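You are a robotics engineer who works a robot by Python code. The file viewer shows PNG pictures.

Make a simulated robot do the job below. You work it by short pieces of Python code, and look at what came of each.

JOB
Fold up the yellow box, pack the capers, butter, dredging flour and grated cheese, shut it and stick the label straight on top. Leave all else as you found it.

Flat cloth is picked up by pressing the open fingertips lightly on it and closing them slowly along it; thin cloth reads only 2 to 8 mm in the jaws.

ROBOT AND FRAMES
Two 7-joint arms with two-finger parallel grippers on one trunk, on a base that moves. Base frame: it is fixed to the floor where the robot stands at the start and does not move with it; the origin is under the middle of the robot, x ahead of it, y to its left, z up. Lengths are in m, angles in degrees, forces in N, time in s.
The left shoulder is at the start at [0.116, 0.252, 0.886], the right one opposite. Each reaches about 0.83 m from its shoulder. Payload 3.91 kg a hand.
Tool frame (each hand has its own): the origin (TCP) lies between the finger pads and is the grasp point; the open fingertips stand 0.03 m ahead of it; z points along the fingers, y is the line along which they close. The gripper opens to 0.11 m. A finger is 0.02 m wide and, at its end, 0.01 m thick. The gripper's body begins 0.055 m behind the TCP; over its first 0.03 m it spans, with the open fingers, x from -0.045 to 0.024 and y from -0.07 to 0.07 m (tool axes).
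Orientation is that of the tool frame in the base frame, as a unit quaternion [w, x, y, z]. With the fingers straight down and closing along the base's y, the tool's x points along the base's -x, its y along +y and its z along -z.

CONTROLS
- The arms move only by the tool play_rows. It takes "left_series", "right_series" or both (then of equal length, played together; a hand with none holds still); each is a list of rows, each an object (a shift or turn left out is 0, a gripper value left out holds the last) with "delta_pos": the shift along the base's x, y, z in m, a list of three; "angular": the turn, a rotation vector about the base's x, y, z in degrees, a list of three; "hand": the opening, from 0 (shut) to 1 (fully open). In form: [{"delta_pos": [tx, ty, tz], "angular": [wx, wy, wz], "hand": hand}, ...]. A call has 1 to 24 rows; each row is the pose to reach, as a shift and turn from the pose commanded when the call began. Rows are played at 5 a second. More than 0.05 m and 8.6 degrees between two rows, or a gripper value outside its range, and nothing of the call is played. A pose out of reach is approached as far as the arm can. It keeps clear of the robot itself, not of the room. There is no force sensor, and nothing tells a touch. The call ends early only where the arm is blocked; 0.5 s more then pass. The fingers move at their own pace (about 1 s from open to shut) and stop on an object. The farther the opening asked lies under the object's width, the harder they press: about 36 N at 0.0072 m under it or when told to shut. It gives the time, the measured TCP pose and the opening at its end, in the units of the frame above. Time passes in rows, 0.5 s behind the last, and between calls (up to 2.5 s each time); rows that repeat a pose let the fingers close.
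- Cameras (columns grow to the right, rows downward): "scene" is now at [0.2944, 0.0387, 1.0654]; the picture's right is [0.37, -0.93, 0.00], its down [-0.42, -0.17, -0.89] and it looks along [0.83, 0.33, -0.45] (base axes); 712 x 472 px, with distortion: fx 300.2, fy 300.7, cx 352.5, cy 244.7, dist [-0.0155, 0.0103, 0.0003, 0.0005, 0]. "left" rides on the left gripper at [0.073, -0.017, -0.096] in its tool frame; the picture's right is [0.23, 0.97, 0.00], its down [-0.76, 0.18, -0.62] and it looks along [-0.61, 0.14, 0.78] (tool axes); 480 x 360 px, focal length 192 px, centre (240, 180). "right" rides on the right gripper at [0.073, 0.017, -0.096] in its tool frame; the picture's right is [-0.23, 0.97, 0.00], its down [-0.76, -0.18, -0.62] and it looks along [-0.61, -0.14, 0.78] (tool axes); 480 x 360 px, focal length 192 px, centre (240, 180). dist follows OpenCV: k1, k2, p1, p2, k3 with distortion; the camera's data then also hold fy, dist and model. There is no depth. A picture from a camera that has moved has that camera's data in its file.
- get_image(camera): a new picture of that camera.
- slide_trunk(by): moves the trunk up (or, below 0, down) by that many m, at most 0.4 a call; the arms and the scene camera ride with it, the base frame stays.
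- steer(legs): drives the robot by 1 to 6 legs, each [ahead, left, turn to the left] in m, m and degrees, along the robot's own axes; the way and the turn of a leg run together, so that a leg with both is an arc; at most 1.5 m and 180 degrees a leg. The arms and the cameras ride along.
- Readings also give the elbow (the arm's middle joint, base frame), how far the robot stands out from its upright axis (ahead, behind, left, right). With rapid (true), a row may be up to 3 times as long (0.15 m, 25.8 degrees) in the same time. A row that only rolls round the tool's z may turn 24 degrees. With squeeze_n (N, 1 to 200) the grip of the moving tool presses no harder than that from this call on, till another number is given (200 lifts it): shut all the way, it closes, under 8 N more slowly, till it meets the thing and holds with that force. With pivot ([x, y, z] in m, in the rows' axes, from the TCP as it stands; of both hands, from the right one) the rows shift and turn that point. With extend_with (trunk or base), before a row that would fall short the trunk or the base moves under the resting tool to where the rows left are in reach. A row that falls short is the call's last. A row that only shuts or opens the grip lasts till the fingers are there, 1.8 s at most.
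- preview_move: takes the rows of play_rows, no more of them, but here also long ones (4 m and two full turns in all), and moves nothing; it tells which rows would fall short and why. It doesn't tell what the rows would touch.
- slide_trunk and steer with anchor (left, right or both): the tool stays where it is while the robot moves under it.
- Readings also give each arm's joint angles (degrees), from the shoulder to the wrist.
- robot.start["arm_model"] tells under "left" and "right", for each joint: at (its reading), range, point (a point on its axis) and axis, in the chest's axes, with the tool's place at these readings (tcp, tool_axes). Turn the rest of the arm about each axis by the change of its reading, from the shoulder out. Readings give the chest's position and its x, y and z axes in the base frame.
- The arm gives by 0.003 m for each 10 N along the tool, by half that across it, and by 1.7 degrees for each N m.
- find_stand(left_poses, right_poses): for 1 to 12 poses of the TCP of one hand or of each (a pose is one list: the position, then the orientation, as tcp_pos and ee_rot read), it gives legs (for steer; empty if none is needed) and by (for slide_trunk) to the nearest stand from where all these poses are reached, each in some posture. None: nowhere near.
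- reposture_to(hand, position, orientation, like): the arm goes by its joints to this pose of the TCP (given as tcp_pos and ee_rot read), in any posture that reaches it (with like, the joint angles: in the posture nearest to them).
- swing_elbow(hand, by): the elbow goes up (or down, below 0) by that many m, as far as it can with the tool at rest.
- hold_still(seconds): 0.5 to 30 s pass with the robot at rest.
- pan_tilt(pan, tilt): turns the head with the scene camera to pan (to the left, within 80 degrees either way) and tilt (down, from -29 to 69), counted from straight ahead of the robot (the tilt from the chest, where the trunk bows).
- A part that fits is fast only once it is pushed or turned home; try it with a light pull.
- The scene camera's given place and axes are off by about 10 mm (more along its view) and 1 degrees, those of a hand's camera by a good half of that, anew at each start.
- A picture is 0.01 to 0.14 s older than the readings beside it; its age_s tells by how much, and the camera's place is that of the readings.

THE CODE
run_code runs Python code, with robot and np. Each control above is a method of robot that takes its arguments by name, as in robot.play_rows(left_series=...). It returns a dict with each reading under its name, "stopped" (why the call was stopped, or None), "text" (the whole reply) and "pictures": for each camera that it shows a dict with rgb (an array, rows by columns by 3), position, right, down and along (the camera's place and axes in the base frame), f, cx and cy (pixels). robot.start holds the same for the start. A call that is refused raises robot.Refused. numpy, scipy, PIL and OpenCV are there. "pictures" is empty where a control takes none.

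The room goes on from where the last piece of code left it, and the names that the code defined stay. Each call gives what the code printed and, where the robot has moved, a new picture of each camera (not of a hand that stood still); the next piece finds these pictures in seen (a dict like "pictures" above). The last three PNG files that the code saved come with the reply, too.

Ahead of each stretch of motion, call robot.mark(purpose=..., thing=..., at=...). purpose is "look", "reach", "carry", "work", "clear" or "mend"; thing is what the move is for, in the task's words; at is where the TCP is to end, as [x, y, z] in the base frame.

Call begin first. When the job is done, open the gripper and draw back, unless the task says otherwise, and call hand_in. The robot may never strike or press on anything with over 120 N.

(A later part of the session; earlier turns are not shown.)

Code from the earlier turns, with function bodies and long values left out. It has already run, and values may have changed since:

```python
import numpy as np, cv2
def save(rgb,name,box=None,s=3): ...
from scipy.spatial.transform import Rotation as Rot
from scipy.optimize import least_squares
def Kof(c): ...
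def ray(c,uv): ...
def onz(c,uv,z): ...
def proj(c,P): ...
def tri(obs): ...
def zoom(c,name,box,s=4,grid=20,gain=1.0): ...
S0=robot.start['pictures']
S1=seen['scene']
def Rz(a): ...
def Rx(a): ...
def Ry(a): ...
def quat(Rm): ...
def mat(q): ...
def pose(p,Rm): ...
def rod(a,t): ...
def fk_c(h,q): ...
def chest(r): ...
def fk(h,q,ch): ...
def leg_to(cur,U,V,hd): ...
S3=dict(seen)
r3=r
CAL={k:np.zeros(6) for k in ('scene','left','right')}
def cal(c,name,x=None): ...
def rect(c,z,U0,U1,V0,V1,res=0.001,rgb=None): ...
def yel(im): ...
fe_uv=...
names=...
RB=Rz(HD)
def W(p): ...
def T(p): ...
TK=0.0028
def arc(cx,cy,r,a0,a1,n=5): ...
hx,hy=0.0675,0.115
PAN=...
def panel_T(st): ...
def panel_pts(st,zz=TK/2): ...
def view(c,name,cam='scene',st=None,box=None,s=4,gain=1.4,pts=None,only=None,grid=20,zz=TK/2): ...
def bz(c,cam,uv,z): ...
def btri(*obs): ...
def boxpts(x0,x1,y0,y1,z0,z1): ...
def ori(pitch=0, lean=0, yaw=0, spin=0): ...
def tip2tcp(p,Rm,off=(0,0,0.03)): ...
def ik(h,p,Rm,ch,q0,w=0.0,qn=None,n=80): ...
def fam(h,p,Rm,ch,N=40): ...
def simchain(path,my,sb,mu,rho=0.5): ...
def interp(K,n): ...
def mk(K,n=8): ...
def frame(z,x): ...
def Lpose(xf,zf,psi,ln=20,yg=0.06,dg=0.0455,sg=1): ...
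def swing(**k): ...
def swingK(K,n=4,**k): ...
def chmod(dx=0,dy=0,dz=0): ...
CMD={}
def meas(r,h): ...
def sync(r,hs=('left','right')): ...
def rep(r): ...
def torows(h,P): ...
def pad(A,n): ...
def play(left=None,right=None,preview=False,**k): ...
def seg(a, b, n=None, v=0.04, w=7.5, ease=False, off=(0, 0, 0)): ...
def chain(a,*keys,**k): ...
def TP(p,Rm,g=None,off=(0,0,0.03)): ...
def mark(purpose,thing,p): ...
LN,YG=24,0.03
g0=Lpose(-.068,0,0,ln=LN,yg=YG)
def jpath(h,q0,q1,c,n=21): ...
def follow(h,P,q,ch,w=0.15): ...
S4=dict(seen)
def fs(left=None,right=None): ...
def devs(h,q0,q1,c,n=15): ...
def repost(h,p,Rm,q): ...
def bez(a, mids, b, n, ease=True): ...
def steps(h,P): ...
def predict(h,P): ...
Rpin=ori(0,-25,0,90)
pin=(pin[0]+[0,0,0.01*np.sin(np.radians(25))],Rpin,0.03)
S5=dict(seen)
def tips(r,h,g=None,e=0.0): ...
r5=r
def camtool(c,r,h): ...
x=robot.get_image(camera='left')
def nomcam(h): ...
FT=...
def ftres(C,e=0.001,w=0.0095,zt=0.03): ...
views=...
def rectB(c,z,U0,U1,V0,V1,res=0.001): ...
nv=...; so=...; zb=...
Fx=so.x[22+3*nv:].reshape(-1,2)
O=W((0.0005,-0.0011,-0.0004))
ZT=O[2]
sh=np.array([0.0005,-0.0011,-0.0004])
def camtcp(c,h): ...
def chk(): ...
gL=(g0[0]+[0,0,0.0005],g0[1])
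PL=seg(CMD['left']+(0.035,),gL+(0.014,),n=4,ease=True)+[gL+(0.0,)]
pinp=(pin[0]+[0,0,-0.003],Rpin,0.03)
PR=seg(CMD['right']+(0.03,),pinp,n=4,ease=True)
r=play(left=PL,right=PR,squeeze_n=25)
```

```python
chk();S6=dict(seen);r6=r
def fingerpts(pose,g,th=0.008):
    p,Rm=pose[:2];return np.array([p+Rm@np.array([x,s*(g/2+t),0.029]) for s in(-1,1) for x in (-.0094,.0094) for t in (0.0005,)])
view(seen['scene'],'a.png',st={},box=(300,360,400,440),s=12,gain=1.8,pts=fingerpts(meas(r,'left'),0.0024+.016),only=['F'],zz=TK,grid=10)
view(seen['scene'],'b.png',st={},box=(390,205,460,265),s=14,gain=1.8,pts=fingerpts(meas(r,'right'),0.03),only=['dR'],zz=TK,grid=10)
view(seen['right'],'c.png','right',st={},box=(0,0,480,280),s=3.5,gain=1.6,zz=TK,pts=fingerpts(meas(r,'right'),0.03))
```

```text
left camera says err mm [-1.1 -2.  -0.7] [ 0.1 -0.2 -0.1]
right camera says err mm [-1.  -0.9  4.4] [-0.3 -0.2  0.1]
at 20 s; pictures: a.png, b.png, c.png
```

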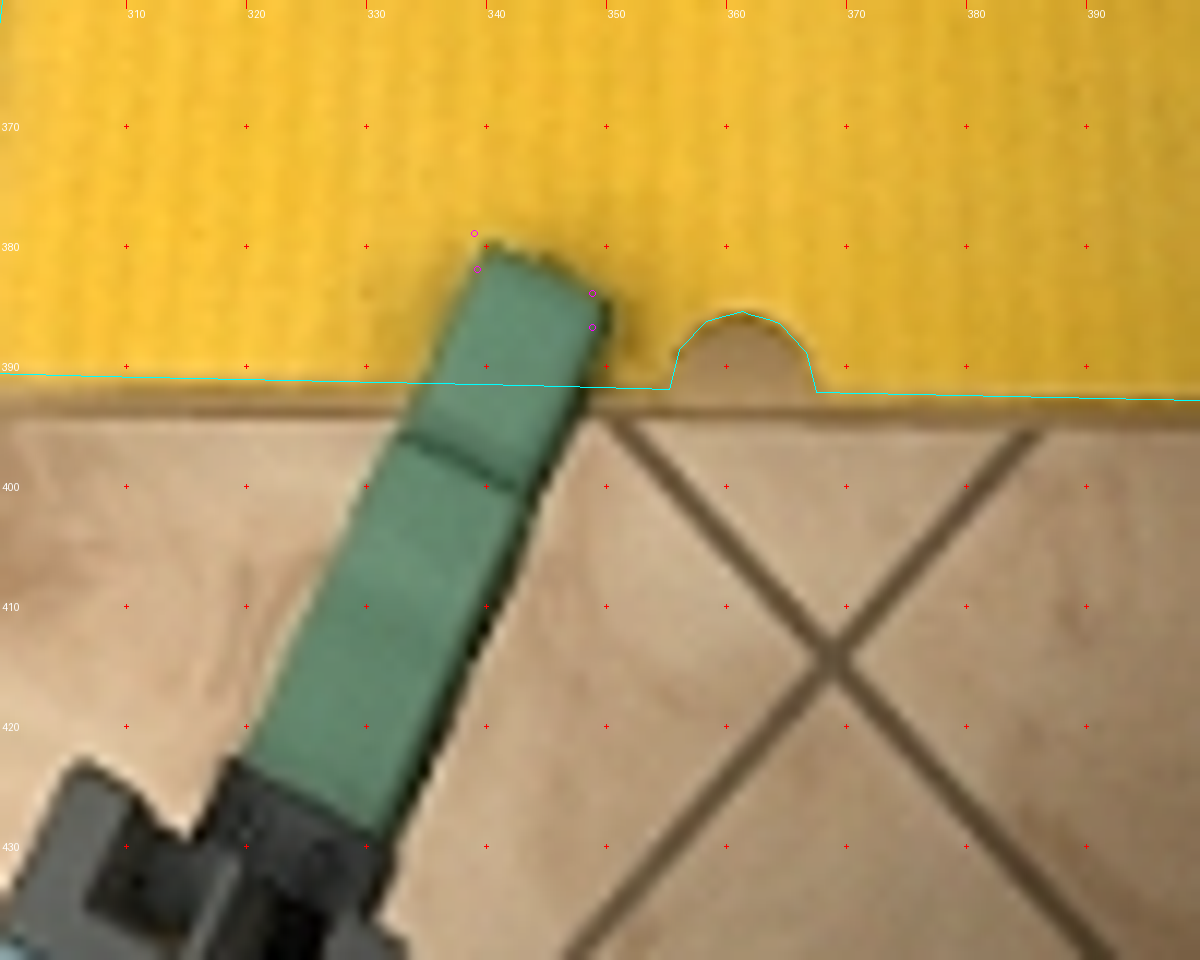

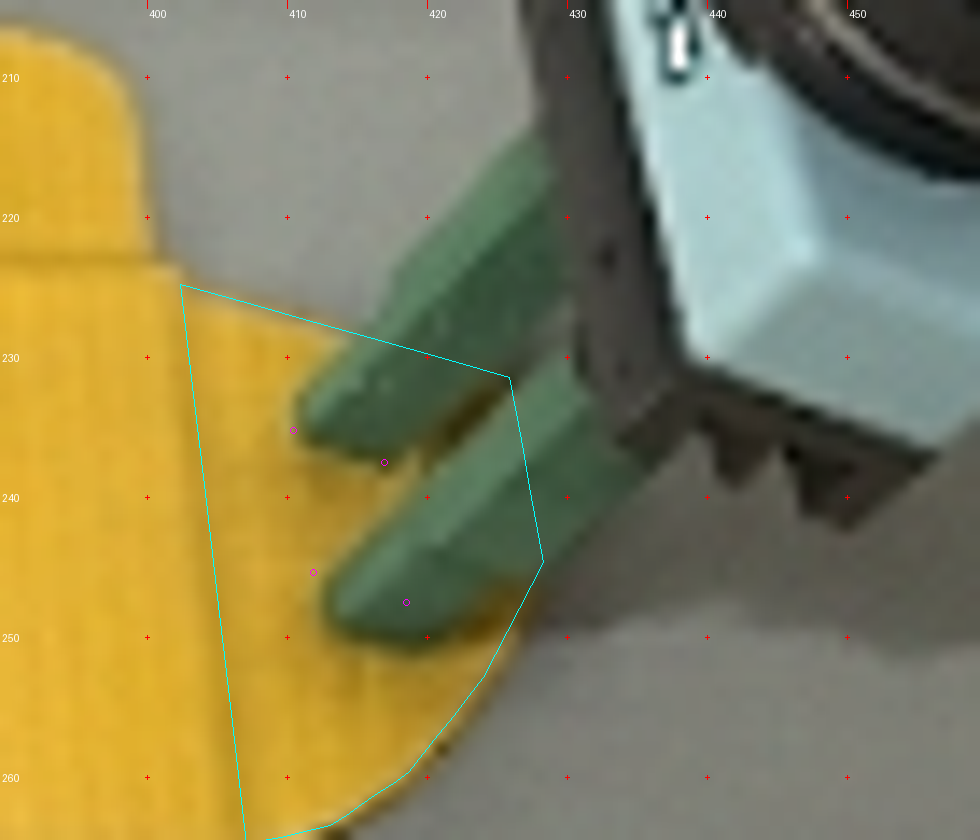

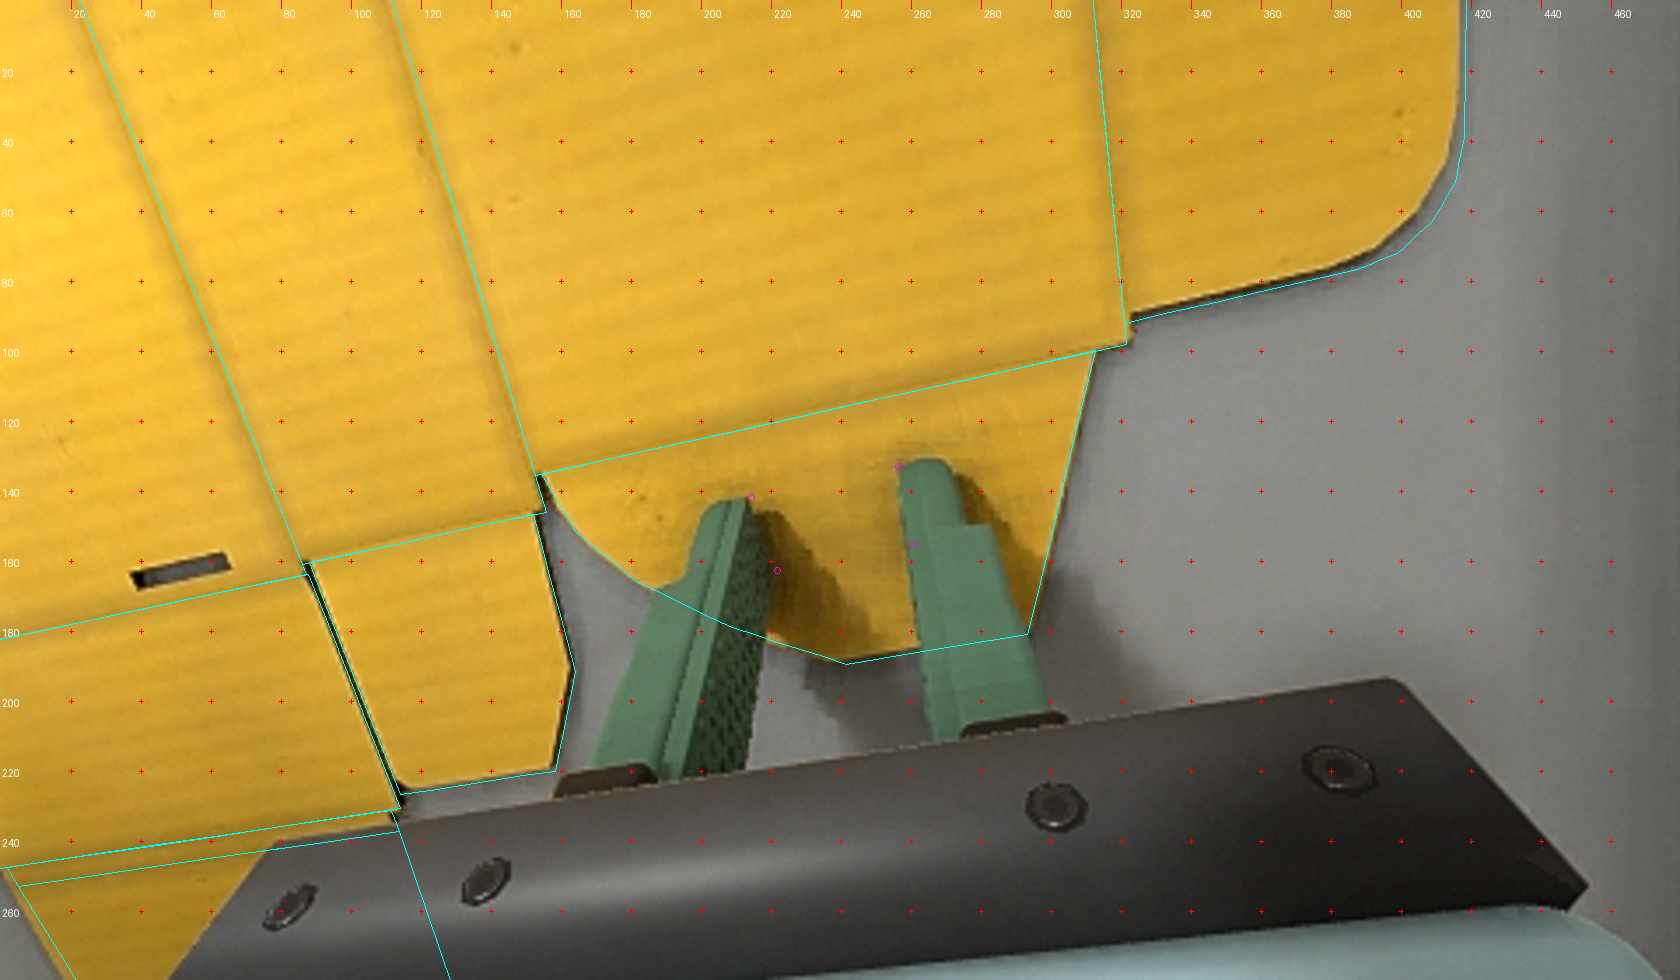

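```python
from scipy.interpolate import PchipInterpolator as PC
def curve(K,n,ease=0.0):
    K=np.array(K,float);t=np.linspace(0,1,n+1)[1:];t=(1-ease)*t+ease*t*t*(3-2*t)
    return PC(np.linspace(0,1,len(K)),K)(t)
def Lsw(a,ps,xb=.068,dz=0.0005,y=0.0):
    rr=.136+0.001*min(1,a/20)
    p,Rm=Lpose(xb-rr*np.cos(np.radians(a)),rr*np.sin(np.radians(a))+dz,ps,ln=LN,yg=YG+y);return (p,Rm)
PL=[Lsw(a,ps) for a,ps in curve([(0,0),(0,22),(2,45),(11,67),(32,84),(60,95),(88,102),(110,105)],24)]
print(steps('left',PL));x=play(left=PL,preview=True)
if 'every row' in x['text']:
    mark('work','yellow box: fold the back wall',PL[-1][0]);r=play(left=PL)
```

```text
(np.float64(0.023), np.float64(6.8))
every row is in reach
t 25.5 stopped None
  left tcp [0.1314 0.0409 0.2087] tip [0.1238 0.0285 0.1824] err mm [-3.4 -1.3  3.7] deg [-0.5  0.8 -0.6] gap 0.0028 
     q [90.1, 2.6, -49.3, 49.8, 78.4, -102.3, -47.3] elbow [-0.08  0.26  0.31]
  right tcp [ 0.2008 -0.1391  0.0352] tip [ 0.2009 -0.1266  0.008 ] err mm [ 0.8 -1.5  4. ] deg [-0.2 -0.3  0. ] gap 0.0298 
     q [93.1, 17.8, -98.2, 38.4, -63.7, 61.9, -77.4] elbow [-0.08 -0.31  0.31]
at 25 s; pictures: scene, left
```

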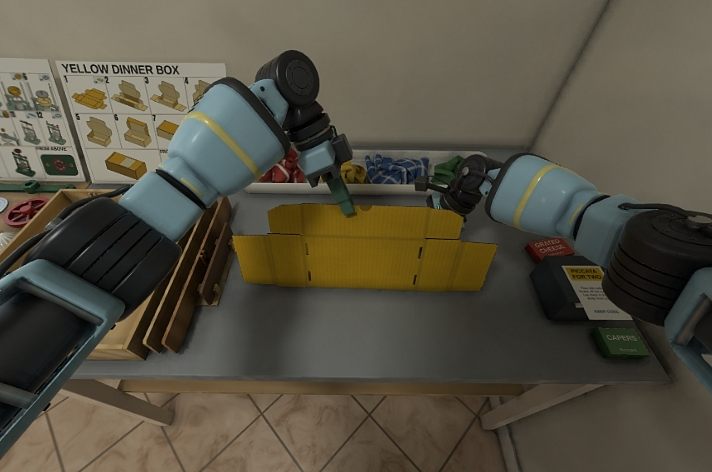

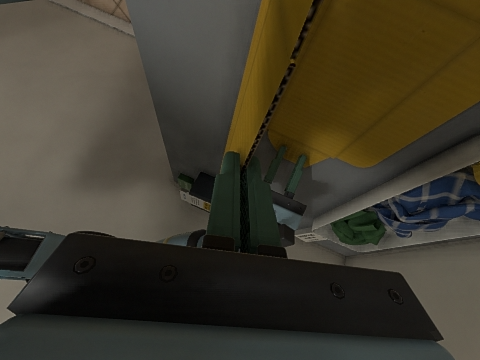

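```python
def panel_T(st):
    out={};Rm=Rz(st.get('yaw',0))@Rx(st.get('roll',0))@Ry(st.get('a',0));h=np.array([hx,0,TK/2]) 
    out['base']=(Rm,np.array([st.get('x',0),st.get('y',0),st.get('z',0)])+Rz(st.get('yaw',0))@h-Rm@h)
    for k,(par,hp,ax,_) in PAN.items():
        if par is None: continue
        Rp,tp=out[par];Ri=rod(np.array(ax,float),np.radians(st.get(k,0)));h=np.array([hp[0],hp[1],TK/2])
        out[k]=(Rp@Ri,tp+Rp@(h-Ri@h))
    return out
def pic(cam): return robot.get_image(camera=cam)['pictures'][cam]
S7=dict(seen);S7['right']=pic('right');chk()
st=dict(a=110,B=110,F=-5)
view(S7['scene'],'a.png',st=st,box=(220,180,510,310),s=6,gain=1.6)
view(S7['right'],'b.png','right',st=st,box=(0,0,480,280),s=3.5,gain=1.6)
view(S7['left'],'c.png','left',st=st,box=(100,0,480,260),s=3.5,gain=1.6)
```

```text
left camera says err mm [-2.7 -3.2  4.4] [-0.5  0.7 -0.5]
right camera says err mm [ 0.7 -1.8  4. ] [-0.3 -0.4 -0.1]
at 25 s; pictures: a.png, b.png, c.png
```

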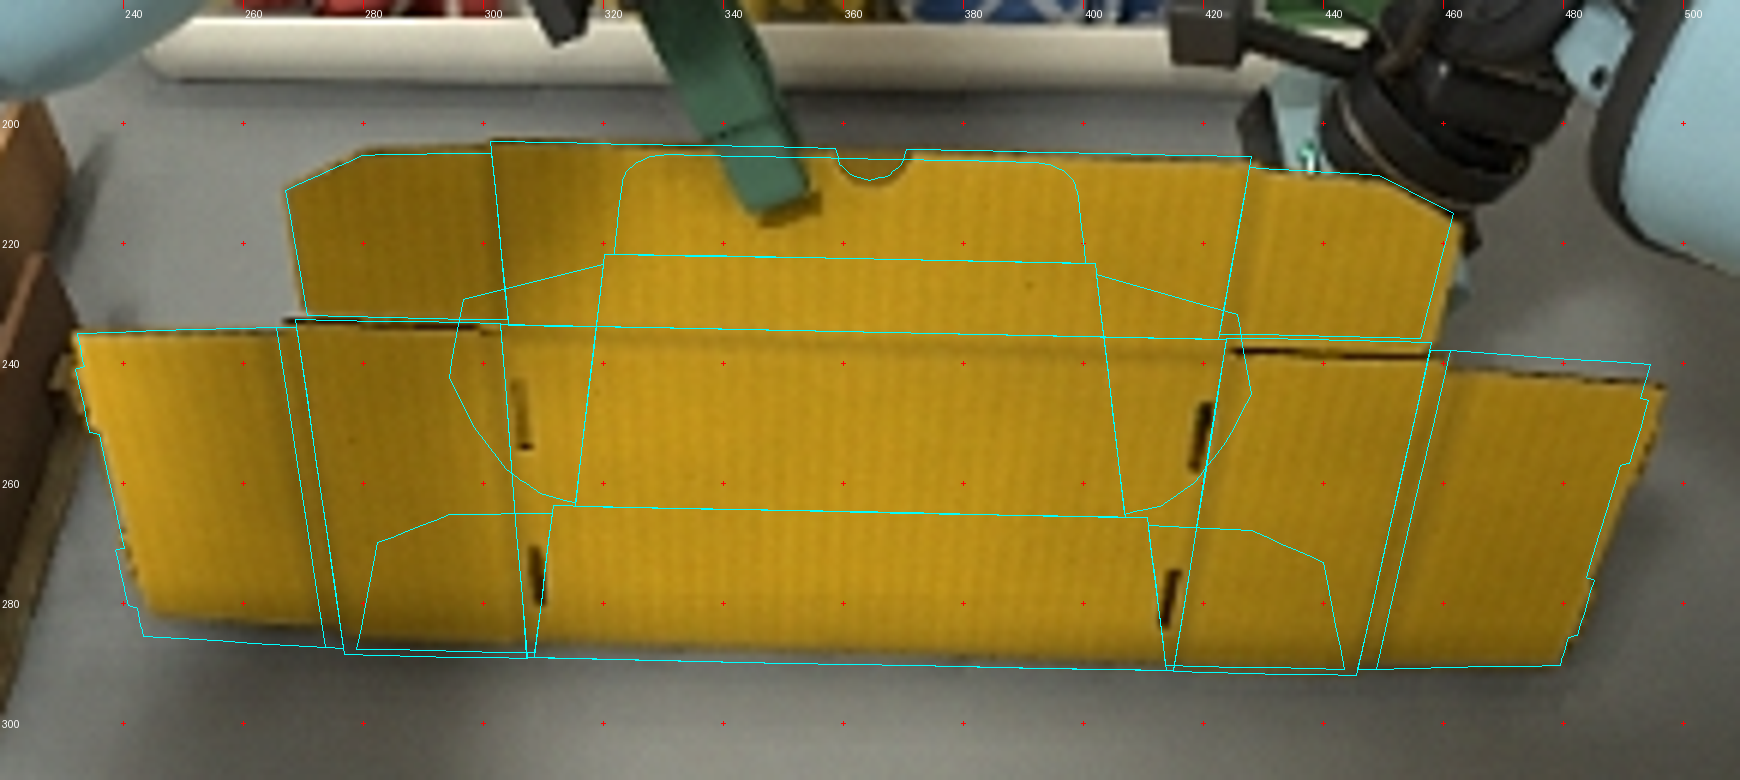

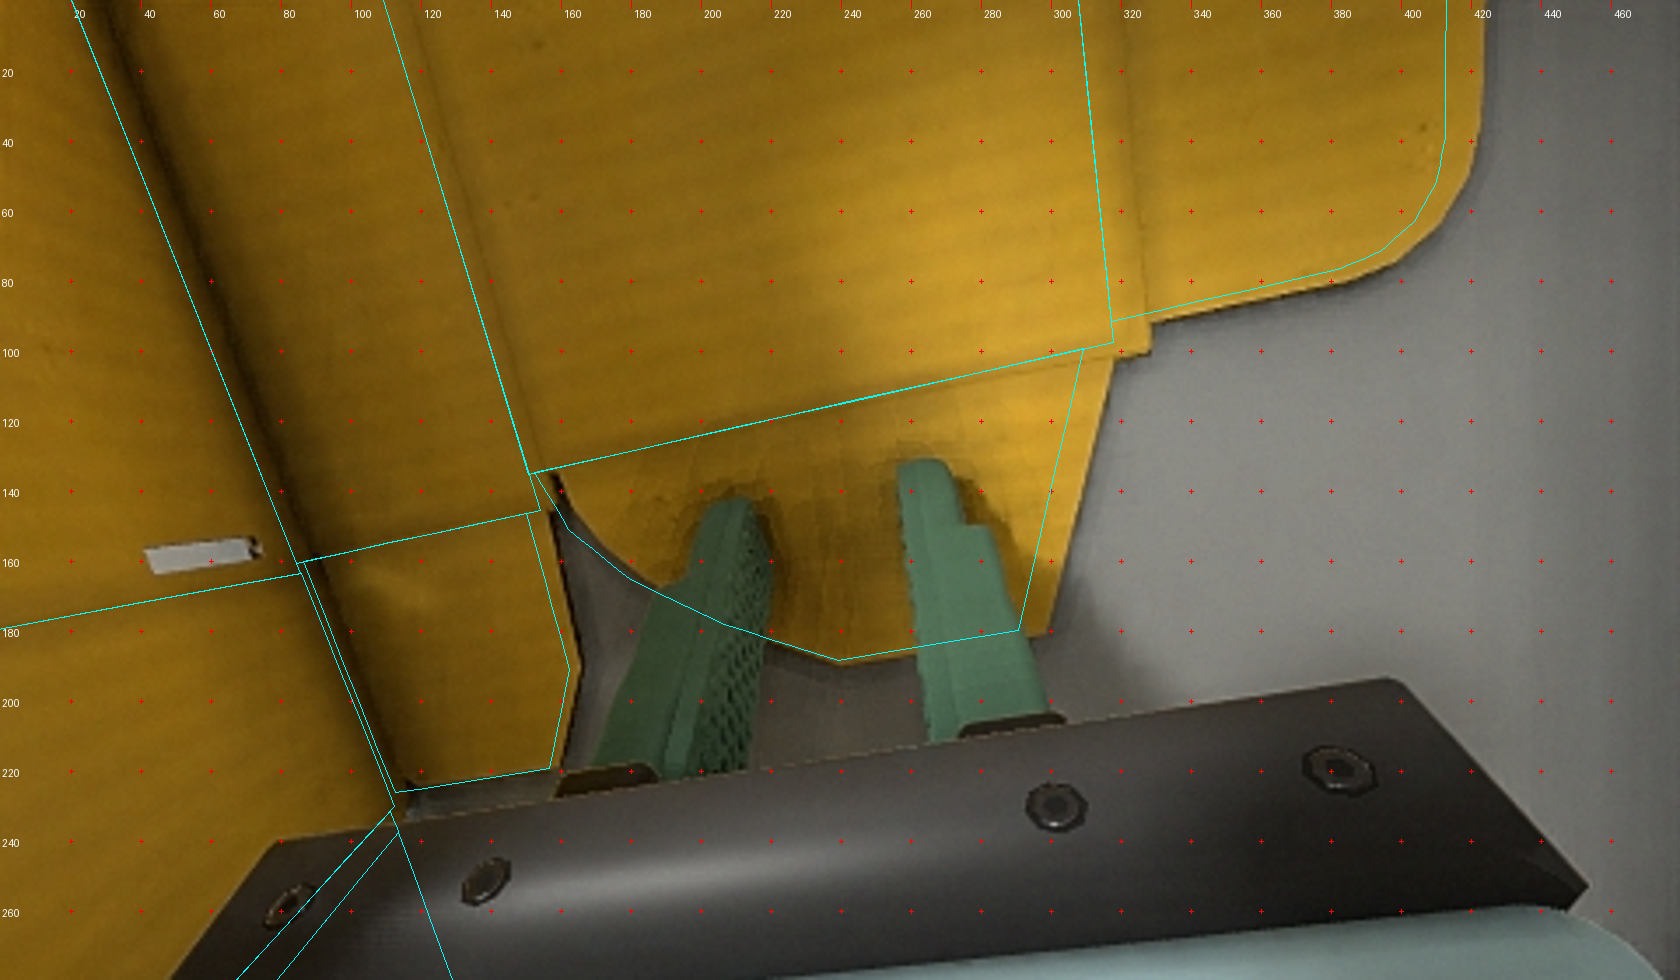

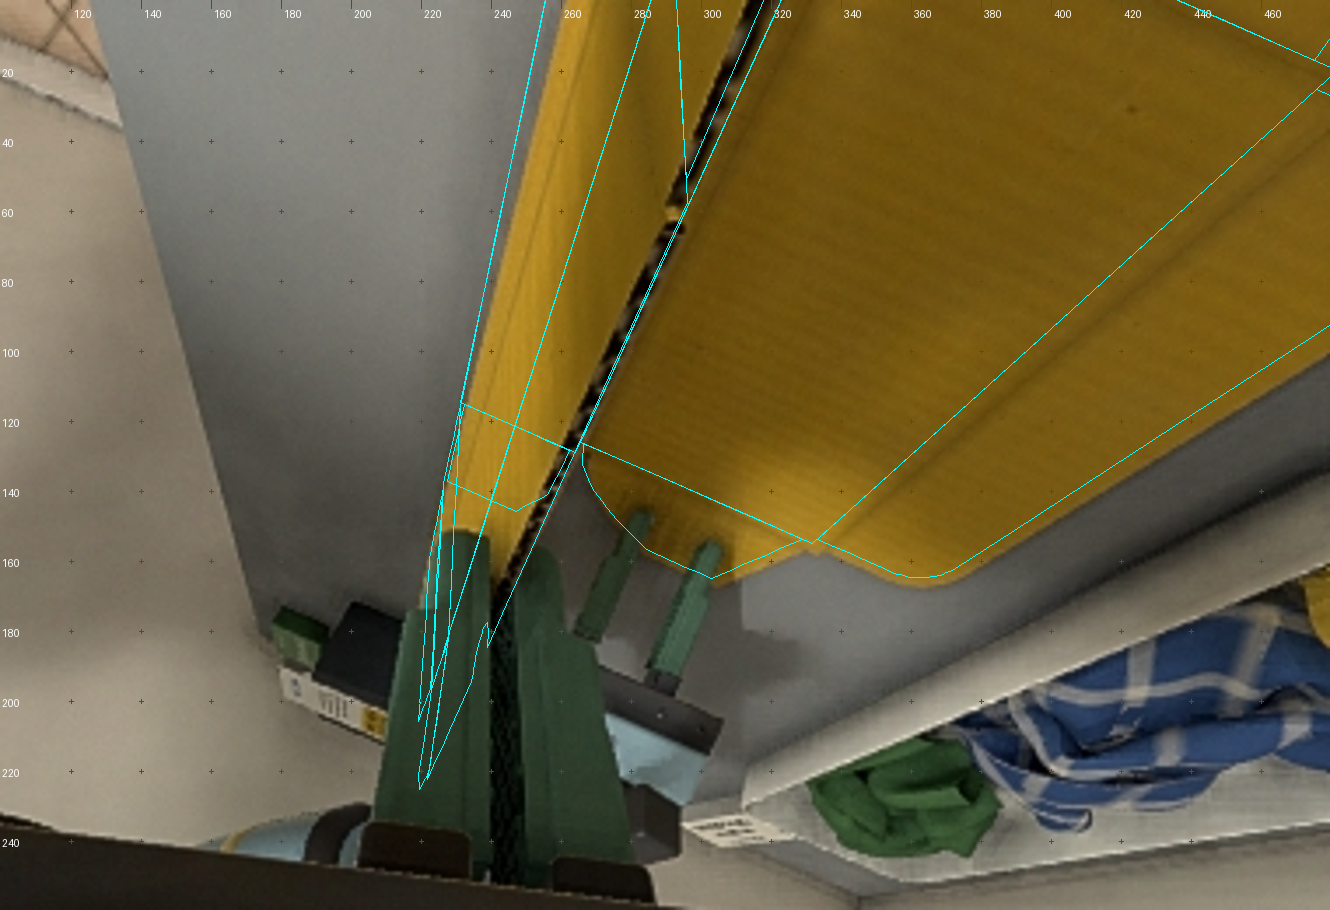

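```python
def hand_boxes(h,g):
    s=-1 if h=='left' else 1;B={}
    for n,k in (('f-',-1),('f+',1)):
        B[n+'tip']=((-.0097,.0097),sorted((k*g/2,k*(g/2+.0095))),(.008,.03))
        B[n]=((-.0105,.0105),sorted((k*g/2,k*(g/2+.015))),(-.045,.008))
        B[n+'car']=((-.018,.018),sorted((k*g/2,k*(g/2+.016))),(-.075,-.043))
    B['rail']=((-.045,.024),(-.058,.058),(-.08,-.055));B['house']=((-.045,.026),(-.058,.058),(-.113,-.08))
    B['wrist']=((-.04,.04),(-.04,.04),(-.235,-.113));B['cam']=((.058,.105),(.017*s-.02,.017*s+.02),(-.13,-.082));B['brk']=((.02,.07),(-.02,.02),(-.14,-.11))
    return {k:np.array(v,float) for k,v in B.items()}
from matplotlib.path import Path as MP
```

```text
Traceback (most recent call last):
  File "code38", line 11, in <module>
    from matplotlib.path import Path as MP
ModuleNotFoundError: No module named 'matplotlib'
at 25 s; pictures: none, as the robot has not moved
```

```python
def sample_panels(d=0.005):
    SP={}
    for k,v in PAN.items():
        P=np.array(v[3],float);Q=[]
        for a,b in zip(P,np.roll(P,-1,0)): Q+=list(np.linspace(a,b,max(2,int(np.linalg.norm(b-a)/0.003)),endpoint=False))
        cn=(P*1e4).astype(np.float32)
        for x in np.arange(P[:,0].min(),P[:,0].max(),d):
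            for y in np.arange(P[:,1].min(),P[:,1].max(),d):
                if cv2.pointPolygonTest(cn,(x*1e4,y*1e4),False)>0: Q.append((x,y))
        SP[k]=np.c_[np.array(Q),np.full(len(Q),TK/2)]
    return SP
SP=sample_panels()
def boxsurf(x0,x1,y0,y1,z0,z1,d=0.008):
    g=np.stack(np.meshgrid(np.linspace(x0,x1,int((x1-x0)/d)+2),np.linspace(y0,y1,int((y1-y0)/d)+2),np.linspace(z0,z1,int((z1-z0)/d)+2)),-1).reshape(-1,3)
    m=(np.isclose(g,[x0,y0,z0])|np.isclose(g,[x1,y1,z1])).any(1);return g[m]
print('disp top',btri((S3['scene'],'scene',(596,259.5)),(S0['scene'],'scene',(614.5,206.5))),btri((S3['scene'],'scene',(634,322.5)),(S0['scene'],'scene',(677.5,235.5))))
print('rack',btri((S3['scene'],'scene',(208.5,211)),(S0['scene'],'scene',(238,199))))
ENV={'disp':boxsurf(-.025,.118,-.49,-.376,0,.075),'rack':boxsurf(-.08,.26,.297,.40,0,.075),'capers':boxsurf(-.07,0,-.51,-.42,0,.03)}
def sdf(P,b):
    q=np.abs(P-b.mean(1))-(b[:,1]-b[:,0])/2;return np.linalg.norm(np.maximum(q,0),axis=1)+np.minimum(q.max(1),0)
def clear(h,pose,st,g=None,skip=(),lim=0.015,other=None):
    p,Rm=pose[:2];g=pose[2] if g is None else g;TT=panel_T(st);out={}
    obs={k:SP[k]@TT[k][0].T+TT[k][1] for k in SP};obs.update(ENV)
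    if other is not None:
        oh='left' if h=='right' else 'right'
        obs['OTHER']=np.vstack([boxsurf(*b.ravel(),d=0.012) for b in hand_boxes(oh,other[2] if len(other)>2 and other[2] is not None else 0.003).values()])@other[1].T+other[0]
    HB=hand_boxes(h,g)
    for k,P in obs.items():
        if k in skip: continue
        L=(P-p)@Rm
        if np.linalg.norm(L-[0,0,-.1],axis=1).min()>0.19: continue
        for n,b in HB.items():
            d=sdf(L,b).min()-(TK/2 if k in SP else 0)
            if d<(lim if k!='OTHER' else 0.04) and (k not in out or d<out[k][1]): out[k]=(n,d)
    for n,b in HB.items():
        C=boxpts(*b.ravel())@Rm.T+p;C=C[C[:,0]>-0.115]
        if len(C) and C[:,2].min()<lim and ('table' not in out or C[:,2].min()<out['table'][1]): out['table']=(n,C[:,2].min())
    return ' '.join(f'{k}:{n}:{d*1000:.0f}' for k,(n,d) in out.items())
Rear=ori(15,-40,0,0)
Rw=TP((0.17,-0.215,0.06),Rear,0.004)
PR=bez(CMD['right']+(0.03,),[CMD['right'][0]+[0,-0.02,0.05],(0.21,-0.24,0.09)],Rw,17)
AK=curve([(110,105),(100,106),(75,107),(45,107),(18,107),(0,107)],17,ease=0.3)
for i,(a,ps) in enumerate(AK):
    st=dict(a=a,B=max(min(a,107),85),F=ps-a,x=.004)
    print(i,round(a),clear('right',PR[i],st,other=Lsw(a,ps)))
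predict('right',PR);print(steps('right',PR))
```

```text
disp top (array([ 0.0883, -0.3942,  0.0776]), array([0.0004, 0.0004])) (array([-0.024 , -0.3957,  0.0748]), array([0.001, 0.001]))
rack (array([0.2012, 0.3083, 0.0613]), array([0.0013, 0.0013]))
0 109 dR:f-tip:5 table:f-tip:4
1 107 dR:f-tip:5 table:f-tip:8
2 104 dR:f-tip:10 table:f-tip:13
3 99 
4 93 
5 85 
6 75 dR:f-tip:15
7 65 dR:f+tip:-0
8 55 dR:f+:7
9 45 
10 35 
11 26 
12 19 
13 13 
14 7 
15 3 
16 0 
right err 0.0 margin [78. 42. 51. 38. 85. 53. 10.] step 7.0 end [  73.   46.  -63.   74.  -79.   55. -162.] elbow end [-0.17 -0.46  0.27] y range -0.46 -0.31
(np.float64(0.01), np.float64(6.5))
at 25 s; pictures: none, as the robot has not moved
```

```python
ENV['disp']=boxsurf(-.026,.118,-.49,-.376,0,.079)
Rear=ori(10,-36,0,30)
Rw=TP((0.125,-0.225,0.05),Rear,0.004)
PR=bez(CMD['right']+(0.03,),[CMD['right'][0]+[0.005,-0.03,0.04],(0.23,-0.27,0.09)],Rw,14,ease=False)
AK=list(curve([(110,105),(100,106),(75,107),(45,107),(18,107),(0,107)],19,ease=0.3))
PR=pad(PR,19)
for i,(a,ps) in enumerate(AK):
    st=dict(a=a,B=max(min(a,107),87),F=ps-a,x=.004)
    print(i,round(a),clear('right',PR[i],st,other=Lsw(a,ps)))
predict('right',PR);print(steps('right',PR))
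def Lsw2(a,ps,xb=.070):
    rr=.136+0.004*min(1,a/90)
    return Lpose(xb-rr*np.cos(np.radians(a)),rr*np.sin(np.radians(a))+0.002,ps,ln=LN,yg=YG)
PL=[Lsw2(a,ps) for a,ps in AK]+[Lsw2(0,ps) for ps in (104,98,92.5,90)]
print(steps('left',PL));x=play(left=PL,right=PR,preview=True)
```

```text
0 109 dR:f-tip:10 table:f-tip:9
1 107 dR:f-tip:14
2 105 
3 101 
4 97 
5 90 
6 82 
7 74 
8 65 
9 55 
10 46 
11 38 
12 30 
13 22 
14 16 
15 11 
16 6 
17 3 
18 0 
right err 0.0 margin [77. 43. 52. 39. 85. 52. 43.] step 5.0 end [  75.   51.  -70.   82.  -79.   56. -129.] elbow end [-0.19 -0.48  0.29] y range -0.48 -0.32
(np.float64(0.013), np.float64(4.3))
(np.float64(0.023), np.float64(6.0))
every row is in reach
at 25 s; pictures: scene
```

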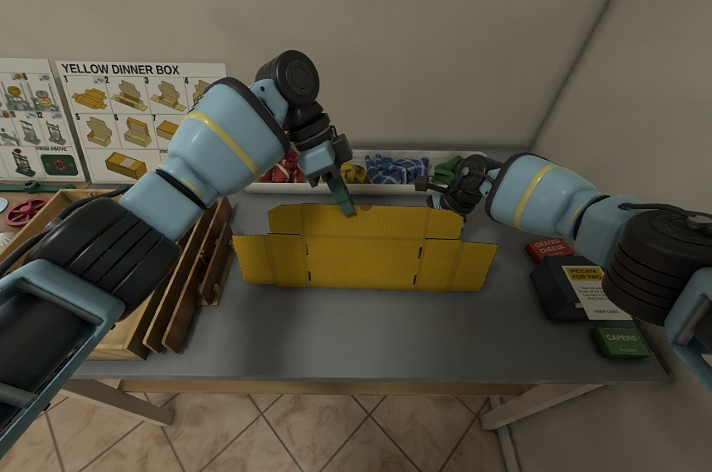

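```python
def hdir(c,uv):
    cc=cal(c,'scene');return T(cc['position'])[:2],(RB.T@ray(cc,uv))[:2]
for (ca,ua),(cb,ub) in [((S0['scene'],(527.5,168)),(S4['scene'],(535,143))),((S1,(314,135)),(S4['scene'],(535,143)))]:
    a,da=hdir(ca,ua);b,db=hdir(cb,ub);t=np.linalg.solve(np.c_[da,-db],b-a);print(a+da*t[0])
print([bz(S1,'scene',uv,-ZT) for uv in ((510,471),(430,410))],[bz(S4['scene'],'scene',uv,-ZT) for uv in ((508,470),(498,433))])
print([bz(S4['scene'],'scene',uv,0) for uv in ((673,382),(530,149))])
zoom(S4['scene'],'a.png',(460,100,712,472),3.5,gain=2)
```

```text
[ 0.2241 -0.301 ]
[ 0.498  -0.4833]
[array([-0.3641, -0.6098, -0.7988]), array([-0.093 , -0.5577, -0.7988])] [array([-0.2024, -0.5608, -0.7988]), array([-0.0877, -0.5574, -0.7988])]
[array([-0.1028, -0.5496,  0.    ]), array([ 0.6072, -0.5503,  0.    ])]
at 25 s; pictures: a.png
```

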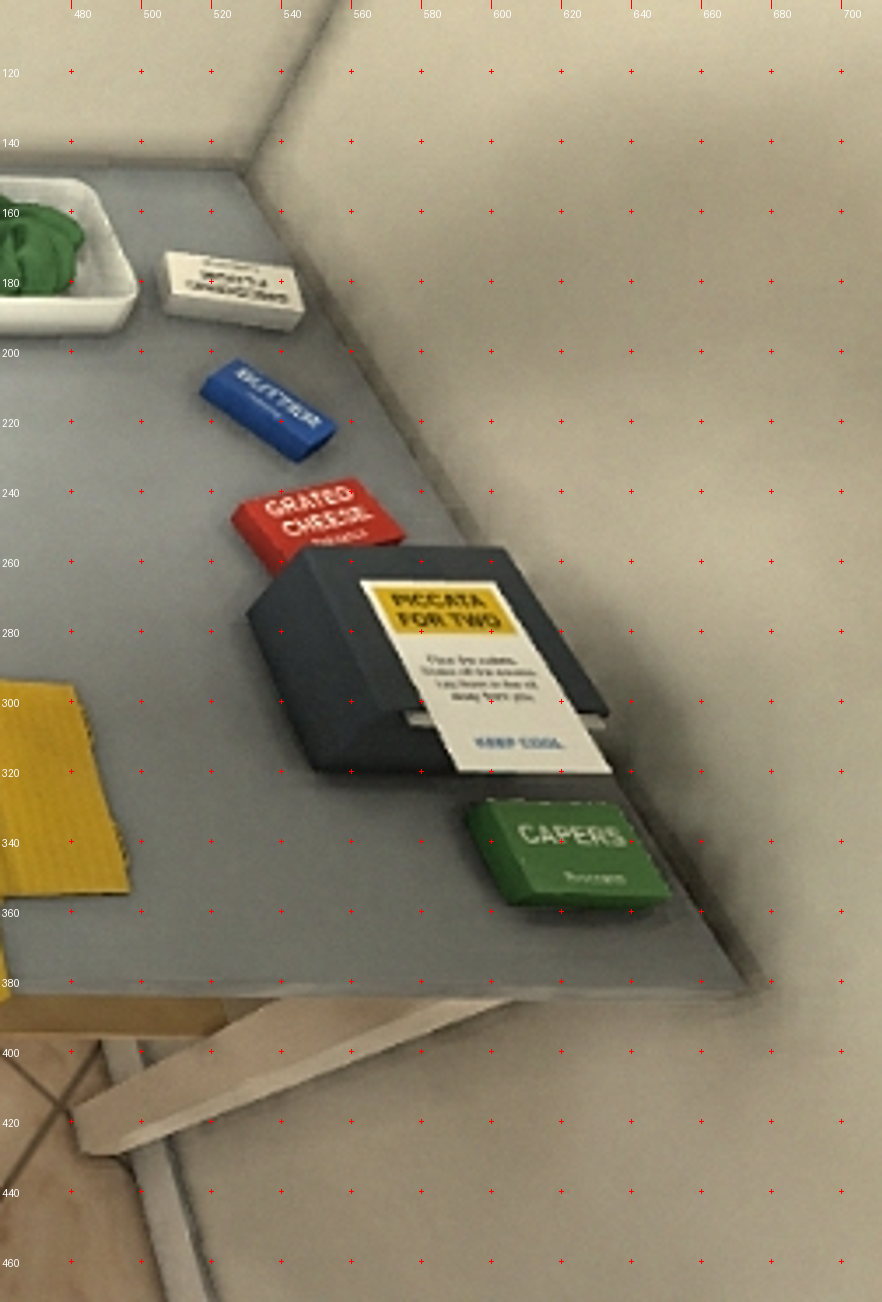

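```python
Rw=TP((0.165,-0.225,0.05),Rear,0.004)
PR=pad(bez(CMD['right']+(0.03,),[CMD['right'][0]+[0.005,-0.03,0.04],(0.215,-0.26,0.09)],Rw,11,ease=False),19)
for i,(a,ps) in enumerate(AK):
    st=dict(a=a,B=max(min(a,107),87),F=ps-a,x=.004);c=clear('right',PR[i],st,other=Lsw(a,ps))
    if c: print(i,round(a),c)
predict('right',PR);print(steps('right',PR))
mark('work','yellow box: fold the front wall',PL[-1][0]);r=play(left=PL,right=PR);print(r['stands out'])
```

```text
0 109 dR:f-tip:10 table:f-tip:9
1 107 dR:f-tip:14
right err 0.0 margin [77. 43. 52. 39. 86. 53. 37.] step 6.0 end [  77.   45.  -68.   69.  -78.   60. -134.] elbow end [-0.16 -0.45  0.28] y range -0.45 -0.32
(np.float64(0.014), np.float64(5.5))
t 30.5 stopped None
  left tcp [-0.0672  0.0415  0.083 ] tip [-0.0671  0.0292  0.0556] err mm [-1.2 -0.7  2.6] deg [-0.1 -0.1  0.2] gap 0.0025 
     q [61.5, 26.3, -62.8, 114.5, 59.4, -84.0, -19.1] elbow [-0.19  0.39  0.18]
  right tcp [ 0.1588 -0.2434  0.0767] tip [ 0.1641 -0.2262  0.0527] err mm [-1.  -1.1  2.8] deg [-0.2  0.  -0.3] gap 0.0035 
     q [89.4, 47.0, -88.6, 70.7, -64.5, 51.3, -136.5] elbow [-0.15 -0.46  0.32]
[0.631, 0.28, 0.447, 0.539]
at 30 s; pictures: scene, right, left
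```

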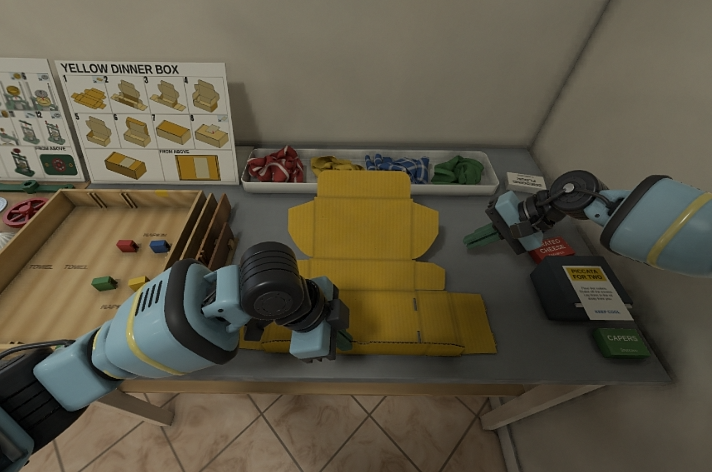

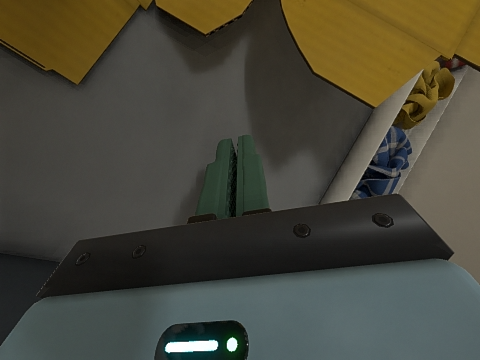

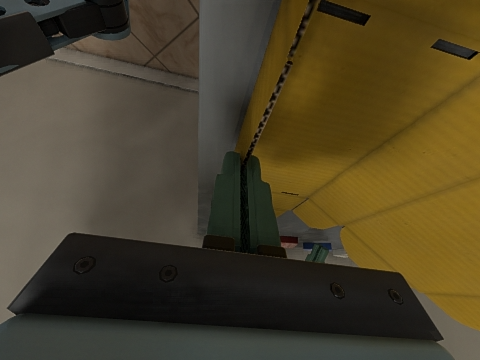

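```python
S8=dict(seen);chk()
st=dict(F=90,B=35,lid=-10,x=0.002)
view(S8['scene'],'a.png',st=st,box=(220,150,520,380),s=5.5,gain=1.5)
view(S8['right'],'b.png','right',st=st,box=(0,0,480,200),s=3.5,gain=1.8)
view(S8['left'],'c.png','left',st=st,box=(200,0,480,340),s=3.5,gain=1.8)
```

```text
left camera says err mm [-2.3 -3.3  1. ] [-0.2 -0.2  0.2]
right camera says err mm [-0.7 -1.9  3.2] [-0.2  0.1 -0.3]
at 30 s; pictures: a.png, b.png, c.png
```

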